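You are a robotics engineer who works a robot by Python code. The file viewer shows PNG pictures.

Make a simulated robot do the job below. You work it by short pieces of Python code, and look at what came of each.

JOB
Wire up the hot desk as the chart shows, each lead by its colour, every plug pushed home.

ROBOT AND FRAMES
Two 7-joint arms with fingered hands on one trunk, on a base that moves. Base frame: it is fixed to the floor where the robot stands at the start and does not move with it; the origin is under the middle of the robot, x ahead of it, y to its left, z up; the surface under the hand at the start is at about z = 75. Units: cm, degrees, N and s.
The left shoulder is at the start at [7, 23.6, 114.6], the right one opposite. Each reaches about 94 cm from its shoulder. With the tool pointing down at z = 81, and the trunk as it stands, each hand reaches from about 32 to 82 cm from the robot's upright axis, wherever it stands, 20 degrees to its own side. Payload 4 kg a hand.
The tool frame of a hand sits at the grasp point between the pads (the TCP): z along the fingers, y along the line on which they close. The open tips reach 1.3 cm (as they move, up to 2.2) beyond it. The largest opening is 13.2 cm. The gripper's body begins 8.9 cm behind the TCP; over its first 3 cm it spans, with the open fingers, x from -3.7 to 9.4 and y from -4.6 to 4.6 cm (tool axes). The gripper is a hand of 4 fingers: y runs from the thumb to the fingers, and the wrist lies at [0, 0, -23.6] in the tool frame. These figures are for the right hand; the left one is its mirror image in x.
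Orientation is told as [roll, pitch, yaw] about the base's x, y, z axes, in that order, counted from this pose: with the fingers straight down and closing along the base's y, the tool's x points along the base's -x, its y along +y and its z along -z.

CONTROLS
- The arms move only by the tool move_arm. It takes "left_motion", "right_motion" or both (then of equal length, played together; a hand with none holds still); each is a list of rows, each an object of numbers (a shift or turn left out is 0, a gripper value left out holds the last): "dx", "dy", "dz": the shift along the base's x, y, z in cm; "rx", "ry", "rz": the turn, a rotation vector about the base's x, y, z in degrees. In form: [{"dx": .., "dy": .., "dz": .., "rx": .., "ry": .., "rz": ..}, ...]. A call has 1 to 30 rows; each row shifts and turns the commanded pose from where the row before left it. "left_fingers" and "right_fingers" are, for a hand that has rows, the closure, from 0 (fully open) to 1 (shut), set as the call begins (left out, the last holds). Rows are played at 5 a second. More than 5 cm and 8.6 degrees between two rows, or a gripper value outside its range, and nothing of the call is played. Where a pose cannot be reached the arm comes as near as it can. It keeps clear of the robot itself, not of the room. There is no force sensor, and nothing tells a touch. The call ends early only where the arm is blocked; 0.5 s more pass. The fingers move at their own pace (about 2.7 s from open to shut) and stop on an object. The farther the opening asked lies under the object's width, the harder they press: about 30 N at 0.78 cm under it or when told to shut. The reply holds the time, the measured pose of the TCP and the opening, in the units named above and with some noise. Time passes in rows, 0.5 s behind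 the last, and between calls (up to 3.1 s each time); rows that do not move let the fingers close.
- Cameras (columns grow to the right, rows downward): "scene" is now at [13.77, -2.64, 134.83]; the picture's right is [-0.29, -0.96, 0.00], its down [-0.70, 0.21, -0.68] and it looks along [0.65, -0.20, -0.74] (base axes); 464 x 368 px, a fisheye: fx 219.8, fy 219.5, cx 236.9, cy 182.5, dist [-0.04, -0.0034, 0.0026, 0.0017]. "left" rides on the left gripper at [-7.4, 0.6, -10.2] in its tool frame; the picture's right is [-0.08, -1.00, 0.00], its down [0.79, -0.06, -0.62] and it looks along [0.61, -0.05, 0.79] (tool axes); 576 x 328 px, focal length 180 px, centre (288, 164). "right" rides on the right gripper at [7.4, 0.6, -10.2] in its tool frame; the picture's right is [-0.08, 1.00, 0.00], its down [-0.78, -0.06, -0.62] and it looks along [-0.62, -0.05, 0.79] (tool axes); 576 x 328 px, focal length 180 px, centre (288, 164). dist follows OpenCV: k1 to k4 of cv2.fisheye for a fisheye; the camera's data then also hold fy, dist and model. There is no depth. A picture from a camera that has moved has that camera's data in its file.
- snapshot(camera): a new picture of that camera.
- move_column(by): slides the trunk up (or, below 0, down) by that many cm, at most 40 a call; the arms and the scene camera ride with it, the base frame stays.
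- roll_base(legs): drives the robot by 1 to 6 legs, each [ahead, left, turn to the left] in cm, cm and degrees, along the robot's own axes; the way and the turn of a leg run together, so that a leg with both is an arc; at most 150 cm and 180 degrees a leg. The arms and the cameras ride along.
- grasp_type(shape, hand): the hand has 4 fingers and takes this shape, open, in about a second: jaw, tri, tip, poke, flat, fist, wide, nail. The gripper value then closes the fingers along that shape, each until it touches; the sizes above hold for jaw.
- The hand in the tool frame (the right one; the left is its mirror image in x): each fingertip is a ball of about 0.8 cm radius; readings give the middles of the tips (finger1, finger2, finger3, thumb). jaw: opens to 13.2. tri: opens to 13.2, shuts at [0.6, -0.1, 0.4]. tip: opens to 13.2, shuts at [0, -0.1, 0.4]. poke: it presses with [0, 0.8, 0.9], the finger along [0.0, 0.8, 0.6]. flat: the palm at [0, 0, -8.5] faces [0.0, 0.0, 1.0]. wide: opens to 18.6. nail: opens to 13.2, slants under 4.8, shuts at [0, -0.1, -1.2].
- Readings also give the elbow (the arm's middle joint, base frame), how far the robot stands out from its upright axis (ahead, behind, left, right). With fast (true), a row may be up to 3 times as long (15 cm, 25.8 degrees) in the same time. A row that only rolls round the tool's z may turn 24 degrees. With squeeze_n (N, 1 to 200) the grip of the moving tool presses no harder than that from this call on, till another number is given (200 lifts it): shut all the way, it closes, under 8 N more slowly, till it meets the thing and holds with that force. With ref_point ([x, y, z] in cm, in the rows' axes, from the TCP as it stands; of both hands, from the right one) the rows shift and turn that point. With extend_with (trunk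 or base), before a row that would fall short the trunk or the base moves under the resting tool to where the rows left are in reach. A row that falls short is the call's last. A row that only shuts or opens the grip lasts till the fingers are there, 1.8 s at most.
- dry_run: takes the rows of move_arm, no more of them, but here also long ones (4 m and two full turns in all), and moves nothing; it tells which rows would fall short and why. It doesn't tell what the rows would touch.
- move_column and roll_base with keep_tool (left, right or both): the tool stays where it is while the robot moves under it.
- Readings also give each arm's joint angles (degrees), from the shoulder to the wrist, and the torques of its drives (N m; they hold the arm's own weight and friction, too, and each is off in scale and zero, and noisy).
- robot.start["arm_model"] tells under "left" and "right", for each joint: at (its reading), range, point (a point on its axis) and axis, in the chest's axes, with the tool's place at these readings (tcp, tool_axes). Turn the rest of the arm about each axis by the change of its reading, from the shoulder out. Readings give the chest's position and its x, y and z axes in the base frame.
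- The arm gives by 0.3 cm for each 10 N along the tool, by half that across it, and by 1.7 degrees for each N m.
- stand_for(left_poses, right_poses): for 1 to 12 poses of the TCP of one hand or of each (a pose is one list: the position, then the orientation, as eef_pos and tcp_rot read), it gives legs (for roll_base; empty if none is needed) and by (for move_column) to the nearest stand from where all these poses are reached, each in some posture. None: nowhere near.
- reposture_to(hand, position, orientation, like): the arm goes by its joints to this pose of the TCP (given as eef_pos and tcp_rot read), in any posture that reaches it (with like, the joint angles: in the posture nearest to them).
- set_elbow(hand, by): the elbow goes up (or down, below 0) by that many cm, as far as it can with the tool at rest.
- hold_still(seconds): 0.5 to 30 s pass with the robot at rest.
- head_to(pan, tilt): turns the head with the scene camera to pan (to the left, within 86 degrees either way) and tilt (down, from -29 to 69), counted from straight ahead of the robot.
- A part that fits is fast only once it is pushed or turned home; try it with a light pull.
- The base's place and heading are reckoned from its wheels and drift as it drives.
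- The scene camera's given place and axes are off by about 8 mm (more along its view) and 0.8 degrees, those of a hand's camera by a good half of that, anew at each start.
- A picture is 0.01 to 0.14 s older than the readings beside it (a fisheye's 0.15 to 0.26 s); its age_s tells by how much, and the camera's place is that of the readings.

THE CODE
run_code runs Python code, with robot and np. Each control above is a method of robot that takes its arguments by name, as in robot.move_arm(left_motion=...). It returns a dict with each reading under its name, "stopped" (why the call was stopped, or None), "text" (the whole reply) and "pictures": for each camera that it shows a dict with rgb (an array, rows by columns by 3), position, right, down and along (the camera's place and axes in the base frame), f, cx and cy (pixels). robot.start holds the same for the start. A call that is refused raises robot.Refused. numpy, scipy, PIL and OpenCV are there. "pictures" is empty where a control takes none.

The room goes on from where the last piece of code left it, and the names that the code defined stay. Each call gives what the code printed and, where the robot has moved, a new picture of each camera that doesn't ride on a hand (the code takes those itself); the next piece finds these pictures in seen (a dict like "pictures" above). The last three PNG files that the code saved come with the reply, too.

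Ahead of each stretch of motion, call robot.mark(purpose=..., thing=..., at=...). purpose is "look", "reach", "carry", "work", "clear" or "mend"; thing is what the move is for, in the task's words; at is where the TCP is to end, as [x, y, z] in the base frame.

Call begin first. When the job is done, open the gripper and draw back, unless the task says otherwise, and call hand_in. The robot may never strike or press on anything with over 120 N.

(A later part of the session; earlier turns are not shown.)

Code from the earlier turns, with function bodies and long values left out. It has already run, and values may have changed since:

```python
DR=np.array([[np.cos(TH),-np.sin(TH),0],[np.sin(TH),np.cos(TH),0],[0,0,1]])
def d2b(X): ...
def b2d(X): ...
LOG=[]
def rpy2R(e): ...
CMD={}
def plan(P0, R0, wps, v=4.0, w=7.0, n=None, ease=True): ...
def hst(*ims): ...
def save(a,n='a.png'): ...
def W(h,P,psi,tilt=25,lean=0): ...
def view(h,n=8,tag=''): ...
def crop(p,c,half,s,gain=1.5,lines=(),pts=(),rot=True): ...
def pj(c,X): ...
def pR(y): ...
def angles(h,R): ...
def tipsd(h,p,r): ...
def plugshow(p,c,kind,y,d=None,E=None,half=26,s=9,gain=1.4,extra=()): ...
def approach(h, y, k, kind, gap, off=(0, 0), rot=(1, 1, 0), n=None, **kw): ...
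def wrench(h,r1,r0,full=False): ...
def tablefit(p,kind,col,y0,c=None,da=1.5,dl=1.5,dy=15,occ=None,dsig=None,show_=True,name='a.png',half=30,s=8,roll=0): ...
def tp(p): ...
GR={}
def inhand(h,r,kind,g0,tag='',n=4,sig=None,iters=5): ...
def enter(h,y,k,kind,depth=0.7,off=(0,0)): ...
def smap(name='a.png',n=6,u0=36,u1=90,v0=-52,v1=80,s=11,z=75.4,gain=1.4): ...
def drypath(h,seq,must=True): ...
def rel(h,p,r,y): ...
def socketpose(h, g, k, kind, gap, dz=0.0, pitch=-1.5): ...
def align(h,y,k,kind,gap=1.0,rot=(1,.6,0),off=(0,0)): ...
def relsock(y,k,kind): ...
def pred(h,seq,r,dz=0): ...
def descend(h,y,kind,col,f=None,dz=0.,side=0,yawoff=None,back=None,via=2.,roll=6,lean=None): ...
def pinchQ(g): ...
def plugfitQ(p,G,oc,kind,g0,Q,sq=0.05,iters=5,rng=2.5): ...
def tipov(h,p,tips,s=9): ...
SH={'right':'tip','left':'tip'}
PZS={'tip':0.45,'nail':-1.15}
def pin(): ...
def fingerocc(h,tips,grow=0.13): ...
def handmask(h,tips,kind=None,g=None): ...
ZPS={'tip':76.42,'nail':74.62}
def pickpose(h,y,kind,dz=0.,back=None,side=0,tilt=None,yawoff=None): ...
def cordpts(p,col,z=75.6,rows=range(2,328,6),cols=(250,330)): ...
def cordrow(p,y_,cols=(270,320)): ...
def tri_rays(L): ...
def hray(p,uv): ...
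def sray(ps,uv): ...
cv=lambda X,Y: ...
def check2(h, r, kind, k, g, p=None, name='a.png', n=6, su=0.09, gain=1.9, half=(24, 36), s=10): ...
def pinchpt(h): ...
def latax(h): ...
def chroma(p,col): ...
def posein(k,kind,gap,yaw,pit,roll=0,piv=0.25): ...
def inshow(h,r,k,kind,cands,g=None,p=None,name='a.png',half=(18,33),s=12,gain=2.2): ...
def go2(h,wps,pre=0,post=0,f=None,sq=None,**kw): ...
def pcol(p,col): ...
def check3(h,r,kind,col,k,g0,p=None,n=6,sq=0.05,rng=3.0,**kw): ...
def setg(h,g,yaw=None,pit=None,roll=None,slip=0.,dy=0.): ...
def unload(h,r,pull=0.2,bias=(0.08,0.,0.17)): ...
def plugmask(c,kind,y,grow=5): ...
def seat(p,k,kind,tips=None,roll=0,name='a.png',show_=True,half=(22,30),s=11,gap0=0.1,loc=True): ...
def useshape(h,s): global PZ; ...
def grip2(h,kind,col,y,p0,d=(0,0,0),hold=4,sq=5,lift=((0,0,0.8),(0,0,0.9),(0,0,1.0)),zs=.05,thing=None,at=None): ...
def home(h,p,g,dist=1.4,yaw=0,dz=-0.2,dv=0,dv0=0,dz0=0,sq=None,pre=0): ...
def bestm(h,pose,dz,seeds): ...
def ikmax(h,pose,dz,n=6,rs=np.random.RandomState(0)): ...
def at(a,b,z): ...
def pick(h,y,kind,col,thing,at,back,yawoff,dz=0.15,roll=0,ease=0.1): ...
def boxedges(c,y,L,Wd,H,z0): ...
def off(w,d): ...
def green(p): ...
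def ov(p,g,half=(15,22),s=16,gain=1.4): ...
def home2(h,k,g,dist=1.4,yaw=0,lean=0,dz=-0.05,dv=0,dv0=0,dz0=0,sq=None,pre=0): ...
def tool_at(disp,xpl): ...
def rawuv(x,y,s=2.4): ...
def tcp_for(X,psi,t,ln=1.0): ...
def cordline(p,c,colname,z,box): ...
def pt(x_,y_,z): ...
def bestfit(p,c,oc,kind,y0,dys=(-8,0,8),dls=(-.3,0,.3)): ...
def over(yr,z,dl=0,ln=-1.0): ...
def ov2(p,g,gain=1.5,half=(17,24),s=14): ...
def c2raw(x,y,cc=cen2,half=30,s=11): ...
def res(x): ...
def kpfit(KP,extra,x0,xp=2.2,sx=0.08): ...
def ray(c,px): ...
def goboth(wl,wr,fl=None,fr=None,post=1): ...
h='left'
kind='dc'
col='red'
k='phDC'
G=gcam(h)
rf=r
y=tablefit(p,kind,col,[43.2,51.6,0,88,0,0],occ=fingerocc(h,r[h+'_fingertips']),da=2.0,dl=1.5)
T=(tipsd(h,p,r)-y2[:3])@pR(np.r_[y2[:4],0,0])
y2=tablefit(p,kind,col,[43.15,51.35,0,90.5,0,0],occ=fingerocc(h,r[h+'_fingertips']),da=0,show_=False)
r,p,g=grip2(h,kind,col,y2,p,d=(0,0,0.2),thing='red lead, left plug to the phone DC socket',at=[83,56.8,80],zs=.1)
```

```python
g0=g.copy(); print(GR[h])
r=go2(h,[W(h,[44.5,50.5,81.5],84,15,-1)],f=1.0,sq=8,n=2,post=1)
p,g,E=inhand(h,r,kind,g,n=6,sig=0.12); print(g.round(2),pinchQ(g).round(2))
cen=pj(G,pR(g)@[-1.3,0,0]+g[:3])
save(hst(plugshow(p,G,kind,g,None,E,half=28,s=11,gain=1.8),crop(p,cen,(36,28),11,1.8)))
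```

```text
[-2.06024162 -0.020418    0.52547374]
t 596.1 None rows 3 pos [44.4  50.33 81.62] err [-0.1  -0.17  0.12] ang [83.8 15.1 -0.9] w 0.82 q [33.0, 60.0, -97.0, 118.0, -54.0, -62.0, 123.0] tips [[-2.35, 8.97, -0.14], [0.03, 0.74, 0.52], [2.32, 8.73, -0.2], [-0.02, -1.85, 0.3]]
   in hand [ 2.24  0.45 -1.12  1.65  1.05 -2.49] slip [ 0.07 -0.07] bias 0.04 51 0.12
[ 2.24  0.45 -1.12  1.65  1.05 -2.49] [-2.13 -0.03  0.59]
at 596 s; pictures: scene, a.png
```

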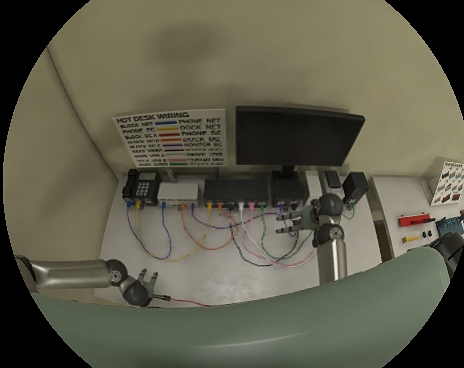

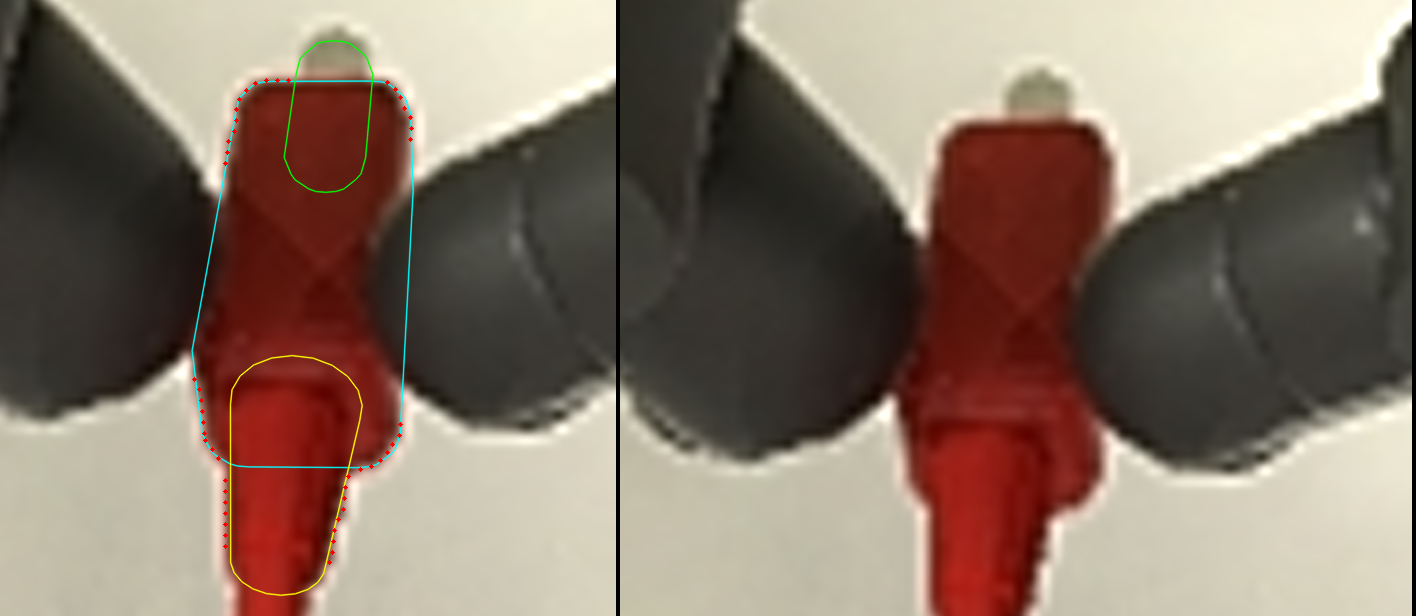

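```python
g=g0.copy()
P,psi,tl=socketpose(h,g,k,kind,3.5,dz=0.2,pitch=0.); print(P,psi,tl)
wps=[W(h,[58,53,82.3],58,15,-1),W(h,[71,56.2,82],20,15,-1),W(h,P,psi,tl,-1)]
seq=plan(*CMD[h],wps,v=3.5); drypath(h,seq); pred(h,seq[1::4],r)
r=go2(h,wps,v=3.5,post=1); rf=r
p,g,y=check3(h,r,kind,col,k,g,sq=0.05)
smap('b.png')
```

```text
[78.62321905 56.42430359 80.45795333] -1.5837763859315848 15.0
every row is in reach
   [49. 51. 82.] [ 38.  59. -96. 115. -54. -57. 113.] err 0.0 margin 29.0 elbow [ 39.  69. 126.]
   [61. 54. 82.] [ 49.  57. -98. 105. -46. -45.  75.] err 0.0 margin 38.0 elbow [ 42.  69. 129.]
   [71. 56. 82.] [  57.   54. -101.   91.  -38.  -29.   39.] err 0.0 margin 46.0 elbow [ 45.  69. 130.]
   [79. 56. 80.] [  61.   44. -105.   71.  -35.  -12.   14.] err 0.0 margin 42.0 elbow [ 50.  65. 129.]
t 599.5 None rows 15 pos [78.7  56.4  80.24] err [ 0.08 -0.02 -0.22] ang [-1.6 15.2 -1.1] w 0.81 q [60.0, 45.0, -104.0, 73.0, -35.0, -13.0, 14.0] tips [[-2.22, 8.85, -0.07], [-0.05, 0.68, 0.59], [2.34, 8.75, -0.09], [-0.02, -1.85, 0.3]]
   in hand [ 2.15  0.47 -1.03  2.58  0.11 -4.69] slip [-0.02 -0.02] bias 0.17 54 0.11
   sock3 phDC cam shift [0.13 0.03 0.05] [101. -78. -80.] res 7.4 hole px 42
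   gap 4.37 tip [-3.37  0.08  0.1 ] rear(v,z) [0.02 0.1 ] ypr [ 1.1 -0.1 -5.6]
at 600 s; pictures: scene, a.png, b.png
```

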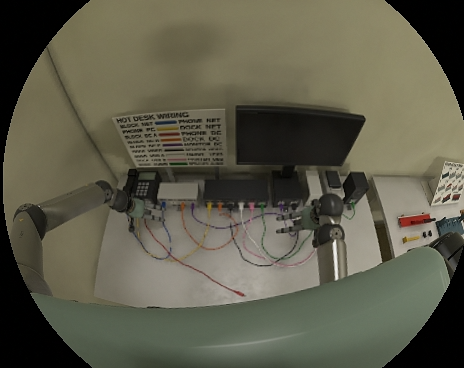

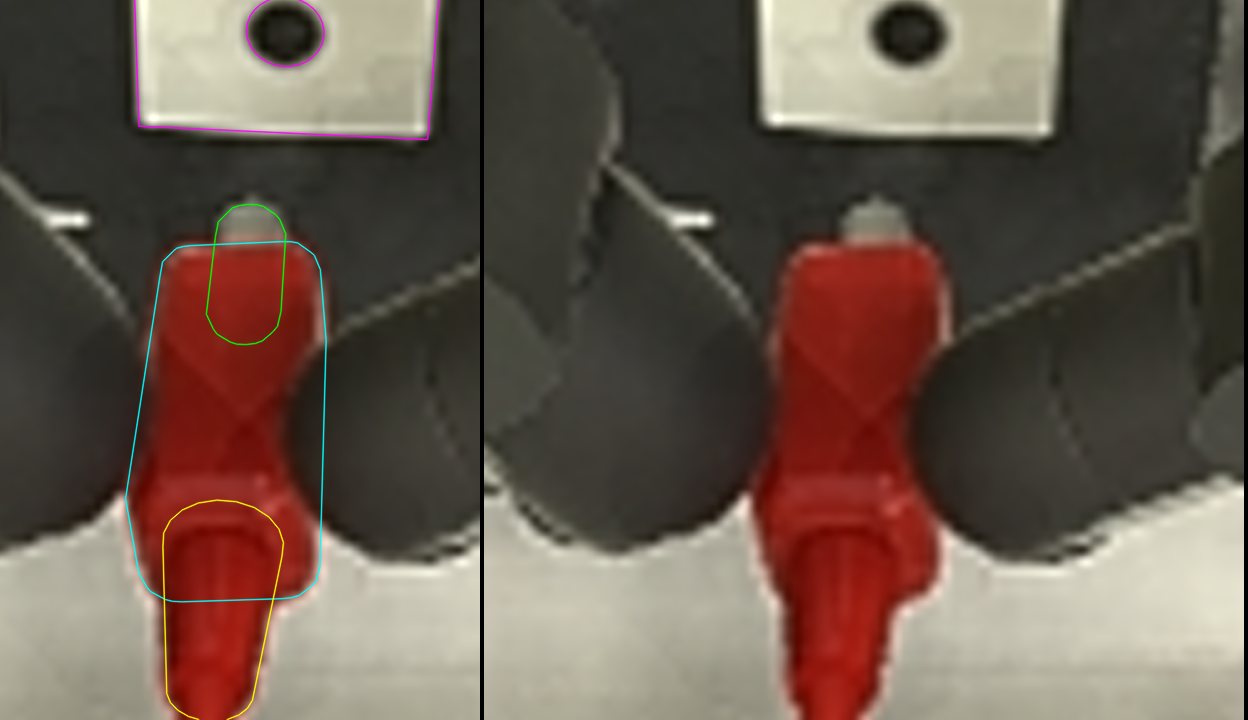

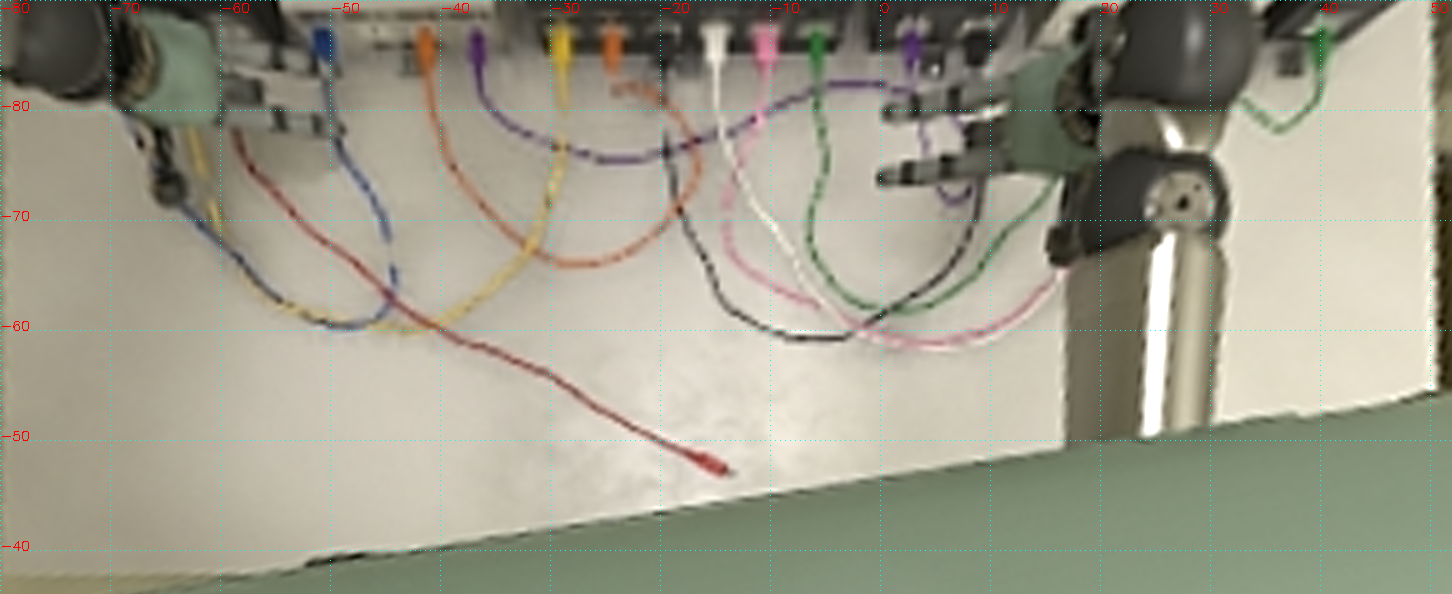

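```python
b=approach(h,y,k,kind,0.6,off=(0,0.03),rot=(.5,0,0))
r=go2(h,[b],n=3,post=1); F=wrench(h,r,rf)
p,g,y=check3(h,r,kind,col,k,g,sq=0.05)
save(crop(p,pj(G,[0,0,-.5]),(130,70),5,1.8),'b.png')
```

```text
t 600.8 None rows 4 pos [81.36 56.18 80.29] err [-0.03 -0.19 -0.09] ang [-2.1 15.2 -1.3] w 0.81 q [61.0, 41.0, -103.0, 66.0, -36.0, -10.0, 12.0] tips [[-2.22, 8.85, -0.07], [-0.05, 0.68, 0.59], [2.34, 8.75, -0.09], [-0.02, -1.85, 0.3]]
   push force (desk) [-0.4  0.2  1.4] res [-0.13  0.18  0.22 -0.12  0.01  0.04  0.1 ]
   in hand [ 2.12  0.47 -1.06  2.6   0.78 -5.25] slip [-0.04 -0.02] bias 0.21 52 0.17
   sock3 phDC cam shift [-0.06  0.2  -0.15] [ 77. -58. -64.] res 8.3 hole px 31
   gap 1.73 tip [-0.73 -0.04  0.02] rear(v,z) [-0.06  0.06] ypr [ 0.5  0.8 -6.4]
at 601 s; pictures: scene, a.png, b.png
```

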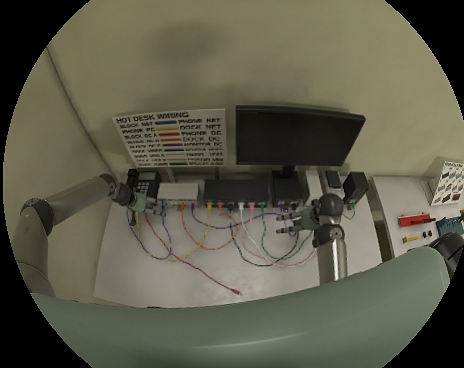

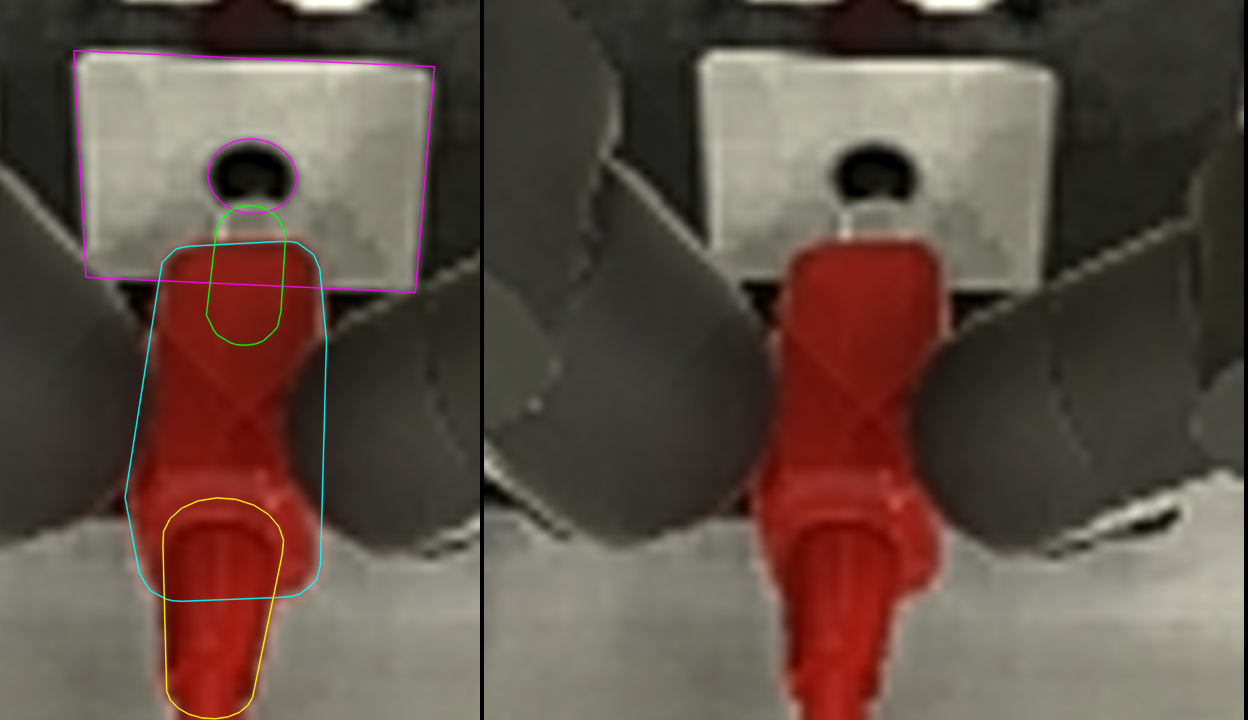

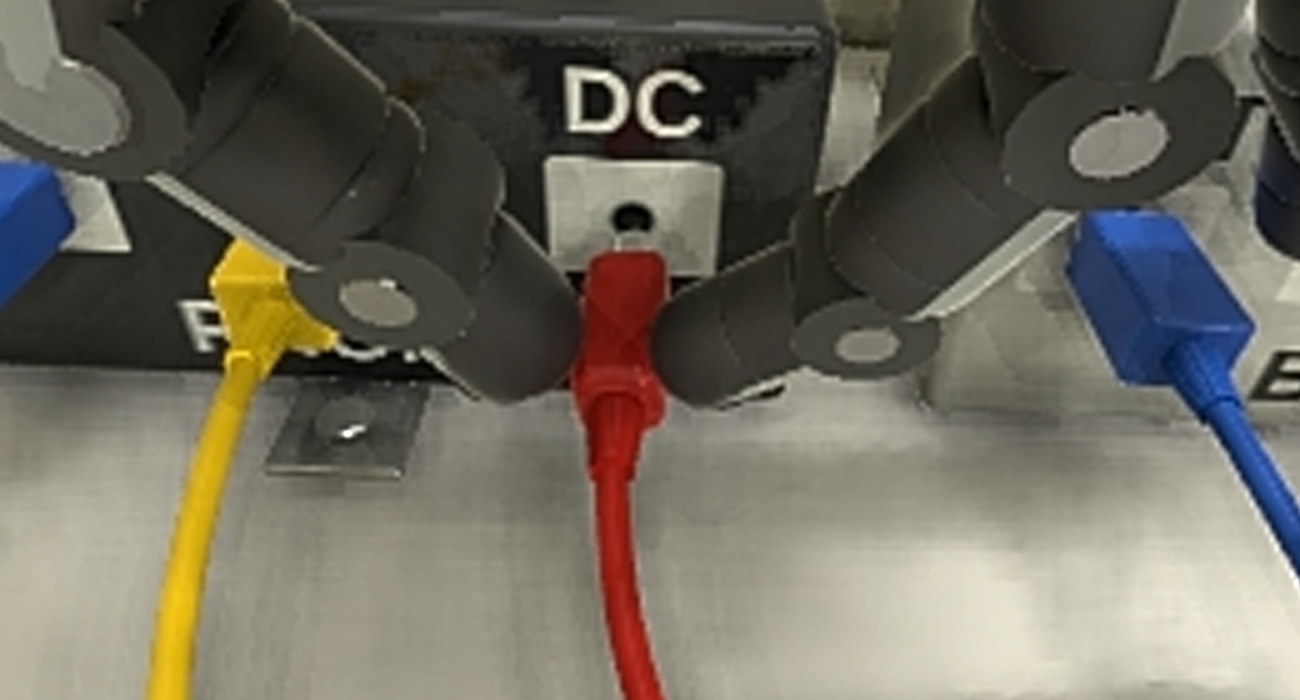

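```python
robot.mark(purpose='work',thing='red plug into the phone DC socket',at=list(d2b([83.2,56.6,80.3])))
r=enter(h,y,k,kind,depth=.55,off=(0,-0.01)); F=wrench(h,r,rf)
p,g,y=check3(h,r,kind,col,k,g,sq=0.05); tp(p)
```

```text
t 602.4 None pos [82.7  56.14 80.34] err [ 0.03 -0.26 -0.02] ang [-2.  15.2 -1.2] w 0.01 tips [[-2.37, 10.19, -1.24], [-0.05, 0.53, 0.68], [2.34, 10.14, -1.14], [-0.03, -1.11, 0.4]] tq [20.49, 3.45, 8.13, 2.41, 0.93, -0.01, 0.16]
   push force (desk) [0.3 0.2 0.6] res [ 0.14  0.4  -0.38 -0.49  0.03  0.18  0.03]
   in hand [ 2.24  0.49 -1.11  4.23  3.75 -4.77] slip [0.1  0.03] bias -0.23 20 0.35
   sock3 phDC cam shift [ 0.02 -0.07 -0.03] [ 51. -39.   0.] res 8.9 hole px 0
   gap 0.29 tip [ 0.7  -0.07 -0.06] rear(v,z) [-0.19  0.15] ypr [ 2.2  3.8 -5.9]
   tool [82.73 56.39 80.32] [-1.9 15.  -1.1] cmd [82.67 56.41 80.36]
at 602 s; pictures: scene, a.png
```

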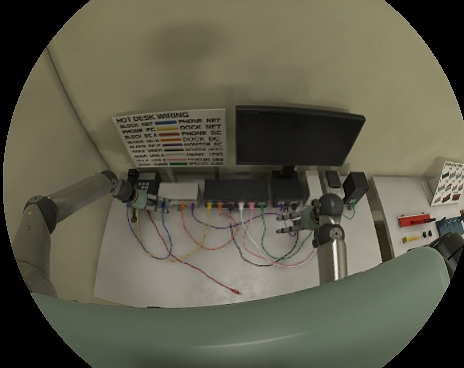

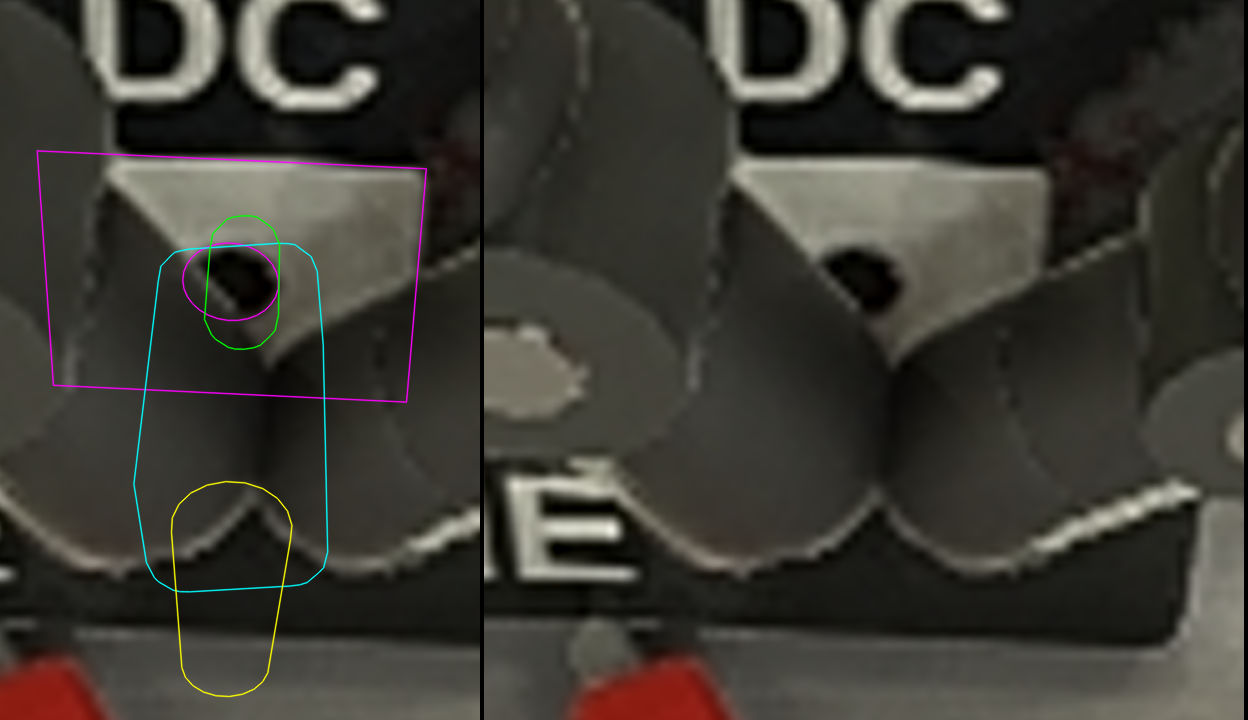

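```python
p=view(h,10)
save(crop(p,(287.5,163.5),(288,164),2.6,1.8))
smap('b.png',u0=40,u1=92,v0=0,v1=80,s=16)
```

```text
at 602 s; pictures: a.png, b.png
```

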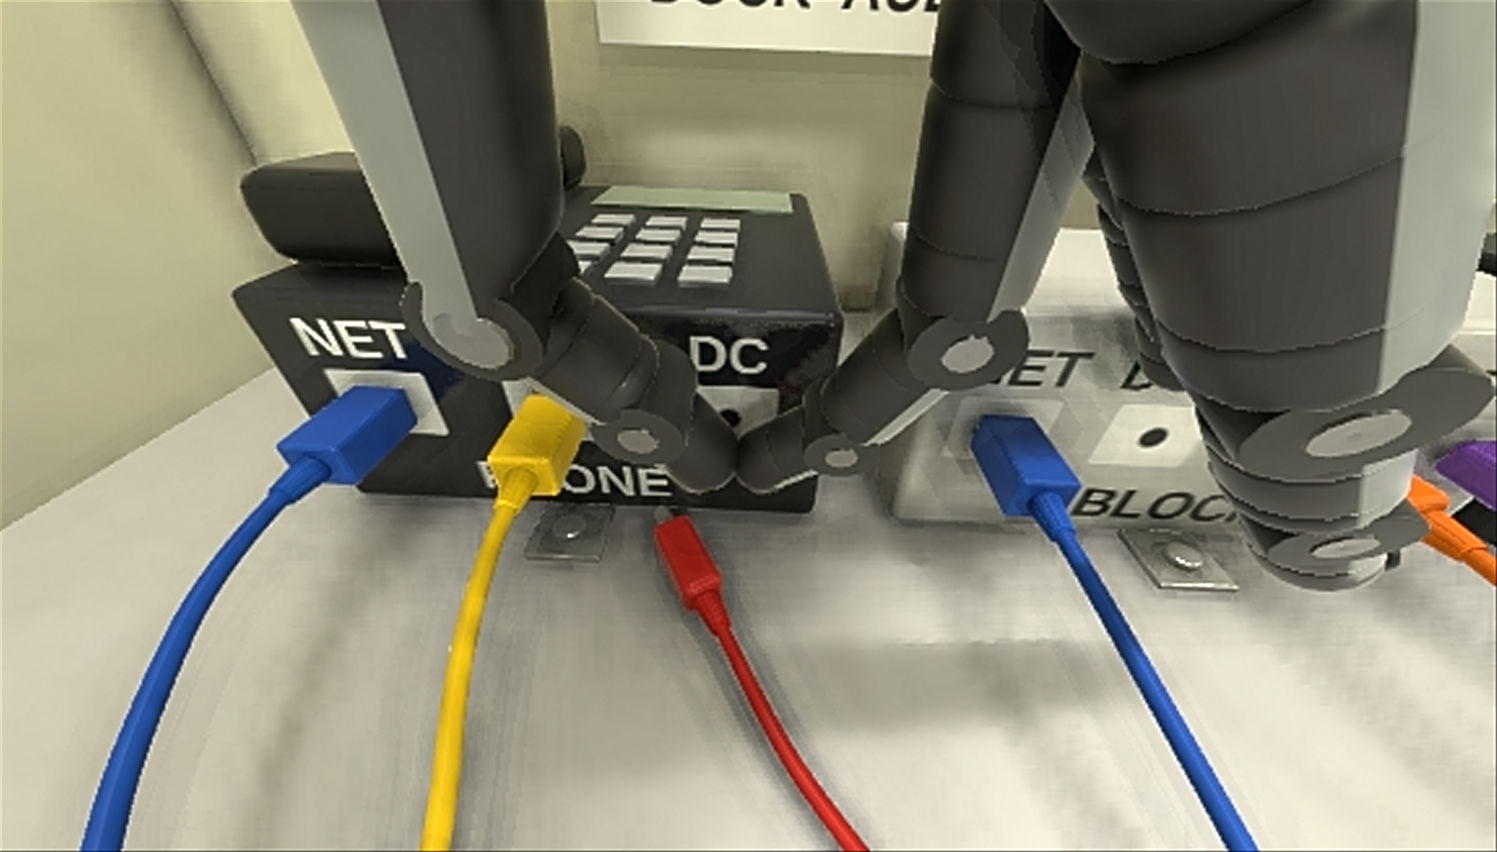

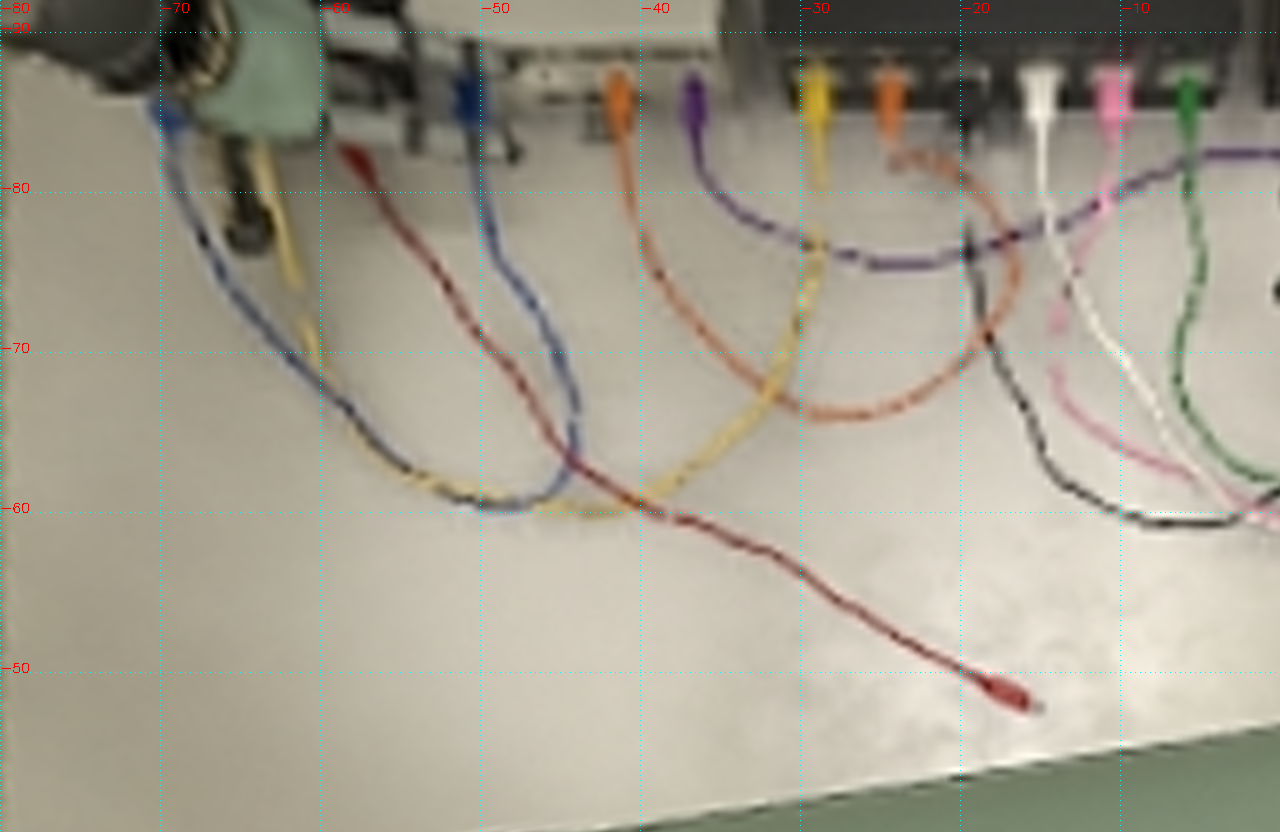

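```python
yL=tablefit(p,kind,col,[83.2,58.5,0,25,0,0],occ=fingerocc(h,r[h+'_fingertips']),da=2.0,dl=2.0,dy=20)
for hh in ('left','right'):
    last=None; print(hh)
    for i,x in enumerate(LOG):
        try: P=b2d(x[hh+'_eef_pos']); a=angles(hh,DR.T@rpy2R(x[hh+'_tcp_rot'])); w=x[hh+'_grip_width']
        except Exception as e: continue
        if last is None or np.linalg.norm(P-last[0])>0.45 or abs(w-last[1])>0.2:
            if x['clock']<300 and P[2]<81.2:
                t=np.array(x[hh+'_fingertips']); print(i,x['clock'],P.round(1),a.round(0),w,t[1].round(2),t[3].round(2),t[0][1:].round(1))
            last=(P,w)
```

```text
5 0.93 0.51] [-0.04 -1.53  0.35] [ 9.  -0.2]
13 34.8 [82.1 23.6 80.1] [-2. 25. -0.] 0.77 [0.05 0.93 0.51] [-0.03 -1.44  0.29] [ 9.  -0.2]
15 36.6 [82.8 23.8 80.1] [-3. 25. -0.] 0.84 [0.05 0.93 0.51] [ 0.  -1.3  0.2] [ 9.  -0.2]
19 45.3 [ 78.5 -43.5  79.7] [-92.  28.   0.] 4.13 [0.   2.92 0.62] [ 0.02 -3.13  0.34] [10.2 -1.1]
20 46.5 [ 80.  -44.7  76.6] [-92.  28.   0.] 4.15 [0.06 2.89 0.5 ] [ 0.02 -3.13  0.34] [10.2 -1.1]
22 48.6 [ 80.4 -44.4  76.5] [-92.  28.   0.] 1.06 [-0.03  1.06  0.4 ] [ 0.   -1.8   0.45] [10.2 -1.1]
23 52.8 [76.8 -2.  80.5] [-3. 27. -0.] 0.81 [-0.02  0.8   0.57] [ 0.01 -1.56  0.3 ] [7.8 0.4]
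24 54.1 [80.8 -2.2 80.3] [-2. 27. -0.] 0.81 [-0.02  0.8   0.57] [ 0.01 -1.56  0.3 ] [7.8 0.4]
25 55.8 [82.6 -2.1 80.4] [-2. 26. -0.] 0.77 [-0.02  0.8   0.57] [-0.06 -1.51  0.33] [7.8 0.3]
26 57.1 [83.3 -2.2 80.3] [-6. 26. -0.] 0.81 [-0.03  0.83  0.55] [-0.03 -1.4   0.34] [7.8 0.3]
right
34 76.2 [78.8 12.  76.6] [79. 28. -1.] 3.14 [0.   2.44 0.45] [ 0.04 -2.45  0.3 ] [10.4 -1.3]
35 77.9 [78.8 12.  76.6] [79. 28. -1.] 1.12 [-0.07  0.58  0.65] [ 0.01 -2.42  0.28] [10.4 -1.3]
36 79.7 [78.  12.4 79.7] [79. 28. -0.] 0.89 [-0.02  0.27  0.52] [ 0.05 -2.11  0.31] [8.4 0.1]
37 83.8 [76.8 40.6 80.3] [ 5. 27. -0.] 0.79 [-0.02  0.27  0.52] [ 0.05 -2.11  0.31] [7.8 0.4]
38 84.9 [80.5 40.5 80.1] [ 4. 27. -0.] 0.79 [-0.02  0.27  0.52] [ 0.05 -2.11  0.31] [7.8 0.4]
39 85.7 [81.5 41.  80.2] [ 4. 27. -0.] 0.79 [-0.02  0.27  0.52] [ 0.05 -2.11  0.31] [7.8 0.4]
40 87.2 [82.4 40.9 80.2] [ 4. 27. -0.] 0.76 [0.   0.38 0.66] [-0.02 -1.87  0.17] [7.8 0.4]
43 90.8 [83.  40.6 79.9] [ 7. 27. -0.] 0.83 [0.05 0.52 0.6 ] [-0.01 -1.8   0.11] [7.8 0.4]
48 100.4 [79.  32.6 76.6] [102.  28.  -0.] 3.38 [0.04 2.33 0.39] [ 0.05 -2.42  0.39] [10.1 -1. ]
49 101.9 [79.1 32.6 76.6] [101.  28.   0.] 2.07 [0.03 1.75 0.46] [-0.06 -1.93  0.34] [10.1 -1.1]
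50 103.0 [78.8 32.6 76.6] [101.  28.  -0.] 3.31 [-0.03  2.24  0.48] [-0.06 -2.74  0.48] [10.3 -1.2]
51 103.7 [78.6 32.5 76.9] [101.  28.  -0.] 3.09 [-0.02  3.13  0.73] [-0.06 -2.35  0.31] [10.3 -1.2]
52 105.2 [79.1 32.6 76.4] [101.  28.  -0.] 1.8 [0.02 1.52 0.57] [-0.03 -1.67  0.32] [10.2 -1.2]
53 106.7 [79.  32.7 76.5] [101.  28.   0.] 0.94 [-0.06  1.15  0.49] [ 0.05 -1.2   0.21] [ 9.2 -0.4]
54 110.7 [77.8 35.5 80.2] [ 3. 27. -0.] 0.88 [-0.06  1.15  0.49] [ 0.02 -1.32  0.26] [7.8 0.5]
55 112.1 [80.8 35.6 80.3] [ 1. 26. -0.] 0.88 [-0.06  1.15  0.49] [ 0.02 -1.32  0.26] [7.8 0.5]
56 113.8 [82.3 35.5 80.2] [ 1. 26. -0.] 0.87 [-0.06  1.15  0.49] [ 0.01 -1.22  0.3 ] [7.8 0.5]
57 115.1 [83.1 35.5 80. ] [ 6. 26. -0.] 0.93 [-0.02  1.22  0.43] [-0.01 -1.07  0.25] [7.8 0.5]
61 125.9 [68.1  4.9 76.5] [160.  28.   3.] 2.23 [-0.13  1.86  0.47] [-0.04 -1.87  0.3 ] [10.2 -1.2]
63 128.5 [68.1  4.8 76.4] [160.  28.   0.] 0.8 [0.02 0.9  0.31] [ 0.03 -1.25  0.24] [ 9.4 -0.4]
70 155.7 [74.1  4.2 76.4] [89. 16. -2.] 2.3 [0.04 1.88 0.4 ] [ 0.01 -2.07  0.38] [10. -1.]
72 158.7 [74.2  4.4 76.6] [89. 16. -2.] 0.83 [0.01 1.06 0.43] [-0.12 -1.3   0.29] [ 8.9 -0.3]
75 166.4 [74.2  3.8 80.9] [90.  5.  0.] 2.09 [ 0.02  1.91 -1.13] [-0.02 -1.94 -1.17] [ 9.7 -0.7]
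76 168.1 [74.5  4.7 74.9] [89.  3.  1.] 2.08 [ 0.02  1.91 -1.13] [-0.02 -1.94 -1.17] [10.1 -1. ]
78 170.7 [74.3  4.6 74.5] [89.  3.  1.] 0.88 [ 0.02  0.99 -1.14] [ 0.01 -1.43 -1.28] [ 9.8 -0.9]
79 171.9 [74.7  4.5 77.7] [89.  3.  0.] 0.87 [ 0.02  0.99 -1.14] [ 0.01 -1.43 -1.28] [8.3 0. ]
82 184.4 [ 71.5 -47.1  74.6] [-90.   3.  -0.] 2.18 [-0.04  1.78 -1.12] [ 0.03 -2.09 -1.28] [10.4 -1.4]
83 185.9 [ 71.4 -46.8  74.9] [-90.   3.  -0.] 0.0 [-0.02  0.62 -0.97] [ 0.01 -1.11 -1.22] [10.4 -1.4]
85 190.8 [ 72.2 -33.5  76.1] [-90.   3.   0.] 0.0 [-0.01  0.45 -1.1 ] [-0.01 -1.09 -1.34] [7.8 0.3]
86 193.5 [ 74.1 -38.4  79.6] [-80.   5.  -0.] 2.32 [-0.02  2.   -1.11] [-0.01 -2.05 -1.27] [10.2 -1.2]
87 198.5 [ 72.7 -46.5  79.1] [-176.    3.   -0.] 2.34 [-0.02  2.   -1.11] [-0.05 -2.18 -1.34] [10.2 -1.2]
88 199.9 [ 72.1 -46.5  74.7] [174.   3.   0.] 2.41 [-0.01  1.89 -1.08] [-0.05 -2.18 -1.34] [10.2 -1.2]
89 201.6 [ 72.  -46.6  74.7] [174.   3.   0.] 0.9 [-0.02  1.01 -1.18] [-0.03 -1.43 -1.33] [ 9.1 -0.4]
90 202.9 [ 72.2 -45.1  77.7] [174.   3.   0.] 0.77 [-0.03  0.96 -1.13] [-0.03 -1.43 -1.33] [8.4 0.1]
91 208.7 [ 78.4 -37.2  78. ] [ 8. 12. -0.] 0.76 [-0.03  0.96 -1.13] [-0.03 -1.43 -1.33] [8.4 0.1]
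92 209.8 [ 81.4 -37.1  77.6] [ 8. 12. -0.] 0.76 [-0.03  0.96 -1.13] [-0.03 -1.43 -1.33] [8.4 0.1]
93 211.2 [ 82.8 -37.2  77.8] [ 8. 12. -0.] 0.77 [-0.03  0.96 -1.13] [-0.03 -1.43 -1.33] [8.4 0.1]
94 212.1 [ 83.2 -37.3  78.5] [ 9. 22. -0.] 0.7 [ 0.02  0.9  -1.18] [-0.03 -1.43 -1.33] [7.8 0.4]
96 214.6 [ 84.  -37.3  78. ] [12. 22. -0.] 0.56 [-0.02  0.99 -1.1 ] [-0.02 -1.4  -1.3 ] [7.8 0.2]
98 217.3 [ 80.4 -37.5  75.7] [6. 4. 2.] 0.46 [-0.02  0.99 -1.1 ] [ 0.   -1.39 -1.22] [8.  0.1]
100 219.2 [ 80.2 -37.3  75. ] [ 7.  3. -0.] 1.94 [ 0.    1.81 -1.15] [ 0.02 -2.   -1.21] [10.3 -1.3]
101 220.0 [ 79.3 -37.7  74.6] [ 9.  3. -0.] 1.99 [-0.04  1.66 -1.12] [ 0.03 -1.86 -1.31] [10.3 -1.3]
102 221.6 [ 79.1 -37.7  74.7] [9. 3. 0.] 0.93 [ 0.03  1.06 -1.18] [ 0.02 -1.49 -1.33] [10. -1.]
103 222.9 [ 78.9 -37.3  76.8] [ 9.  3. -0.] 0.76 [ 0.02  0.99 -1.09] [-0.02 -1.55 -1.19] [ 8.8 -0.1]
104 224.6 [ 80.9 -37.2  78.1] [ 9. 11. -0.] 0.56 [-0.08  0.98 -1.14] [-0.05 -1.35 -1.27] [7.7 0.4]
105 225.5 [ 81.6 -37.3  77.9] [ 6. 11.  0.] 0.56 [-0.08  0.98 -1.14] [-0.05 -1.35 -1.27] [7.7 0.4]
106 226.3 [ 82.5 -37.3  77.8] [ 6. 11.  0.] 0.56 [-0.08  0.98 -1.14] [-0.05 -1.35 -1.27] [7.7 0.4]
108 228.7 [ 83.  -37.4  78.3] [ 6. 19. -0.] 0.51 [-0.01  0.83 -1.2 ] [ 0.   -1.28 -1.2 ] [7.7 0.4]
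109 230.1 [ 83.7 -37.2  78.2] [11. 18. -0.] 0.55 [-0.01  0.83 -1.2 ] [-0.03 -1.24 -1.36] [7.7 0.4]
114 239.3 [ 67.1 -29.4  76.5] [-72.  28.  -1.] 3.57 [0.01 2.52 0.52] [ 0.01 -2.72  0.39] [10.2 -1.2]
115 240.7 [ 66.7 -29.6  76.5] [-72.  28.  -1.] 1.79 [-0.03  1.36  0.47] [ 0.04 -2.32  0.43] [10.2 -1.2]
116 241.8 [ 67.  -29.7  79. ] [-72.  28.  -0.] 1.86 [-0.03  1.36  0.47] [-0.02 -2.16  0.28] [ 9.  -0.3]
117 242.9 [ 66.9 -28.5  80.7] [-72.  28.  -0.] 1.83 [0.03 1.31 0.48] [-0.01 -2.14  0.26] [7.8 0.3]
118 246.6 [78.5 -7.3 80.7] [ 3. 28.  0.] 1.79 [0.03 1.31 0.48] [-0.01 -2.14  0.26] [7.8 0.3]
119 247.7 [81.2 -7.4 79.9] [ 1. 27.  0.] 1.79 [0.03 1.31 0.48] [-0.01 -2.14  0.26] [7.8 0.3]
120 249.4 [82.3 -7.3 80.2] [ 2. 27.  0.] 1.78 [0.03 1.31 0.48] [-0.01 -2.14  0.26] [7.8 0.3]
121 250.9 [83.1 -7.5 80. ] [ 3. 26.  0.] 1.82 [0.01 1.23 0.42] [-0.03 -2.05  0.28] [7.6 0.4]
125 258.8 [65.4 21.2 79.9] [96.  3. -0.] 2.03 [ 0.02  1.77 -1.1 ] [ 0.02 -1.98 -1.32] [10.3 -1.3]
126 260.7 [64.4 21.3 74.6] [92.  3. -0.] 2.03 [-0.08  1.69 -1.11] [ 0.03 -1.88 -1.25] [10.3 -1.3]
127 262.2 [64.3 21.5 74.7] [92.  3.  0.] 0.82 [ 0.04  1.04 -1.11] [-0.01 -1.49 -1.33] [10. -1.]
128 263.3 [64.3 20.6 76.9] [92.  3. -0.] 0.73 [ 0.04  1.04 -1.11] [-0.01 -1.49 -1.33] [8.4 0. ]
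129 266.6 [79.1  6.3 78.2] [ 5.  2. -0.] 0.73 [ 0.04  1.04 -1.11] [-0.01 -1.49 -1.33] [8.3 0.1]
130 267.5 [81.   6.3 78.4] [5. 2. 0.] 0.73 [ 0.04  1.04 -1.11] [-0.01 -1.49 -1.33] [8.3 0.1]
131 268.7 [82.   6.3 78.2] [5. 2. 0.] 0.73 [ 0.04  1.04 -1.11] [-0.01 -1.49 -1.33] [8.3 0.1]
133 271.2 [83.   6.3 78.2] [ 7.  2. -0.] 0.55 [ 0.04  1.04 -1.11] [ 0.03 -1.33 -1.25] [7.7 0.4]
138 280.2 [67.3 31.9 76.5] [91. 28. -0.] 3.42 [0.   2.48 0.49] [ 0.03 -2.58  0.26] [10.1 -1. ]
140 282.3 [67.7 32.4 76.5] [91. 28. -1.] 1.66 [-0.03  1.41  0.57] [ 0.   -2.04  0.39] [ 9.7 -0.7]
141 283.7 [67.3 32.4 78.9] [91. 28. -0.] 1.58 [-0.01  1.59  0.5 ] [-0.03 -1.85  0.41] [ 8.8 -0.2]
142 284.8 [68.5 32.5 80.7] [91. 28. -0.] 1.58 [0.04 1.39 0.5 ] [-0.03 -1.85  0.41] [7.9 0.3]
143 288.2 [79.5 19.4 80.2] [ 4. 28. -0.] 1.47 [0.06 1.51 0.61] [-0.03 -1.85  0.41] [7.8 0.4]
144 289.1 [81.3 19.6 80.2] [ 3. 26. -0.] 1.47 [0.03 1.41 0.52] [-0.03 -1.85  0.41] [7.8 0.4]
145 290.8 [82.5 19.6 80.2] [ 3. 26. -0.] 1.52 [-0.07  1.37  0.5 ] [-0.03 -1.85  0.41] [7.8 0.4]
146 292.3 [83.4 19.4 80.1] [ 7. 26. -0.] 1.58 [-0.07  1.37  0.5 ] [-0.02 -1.84  0.31] [7.8 0.4]
at 602 s; pictures: a.png
```

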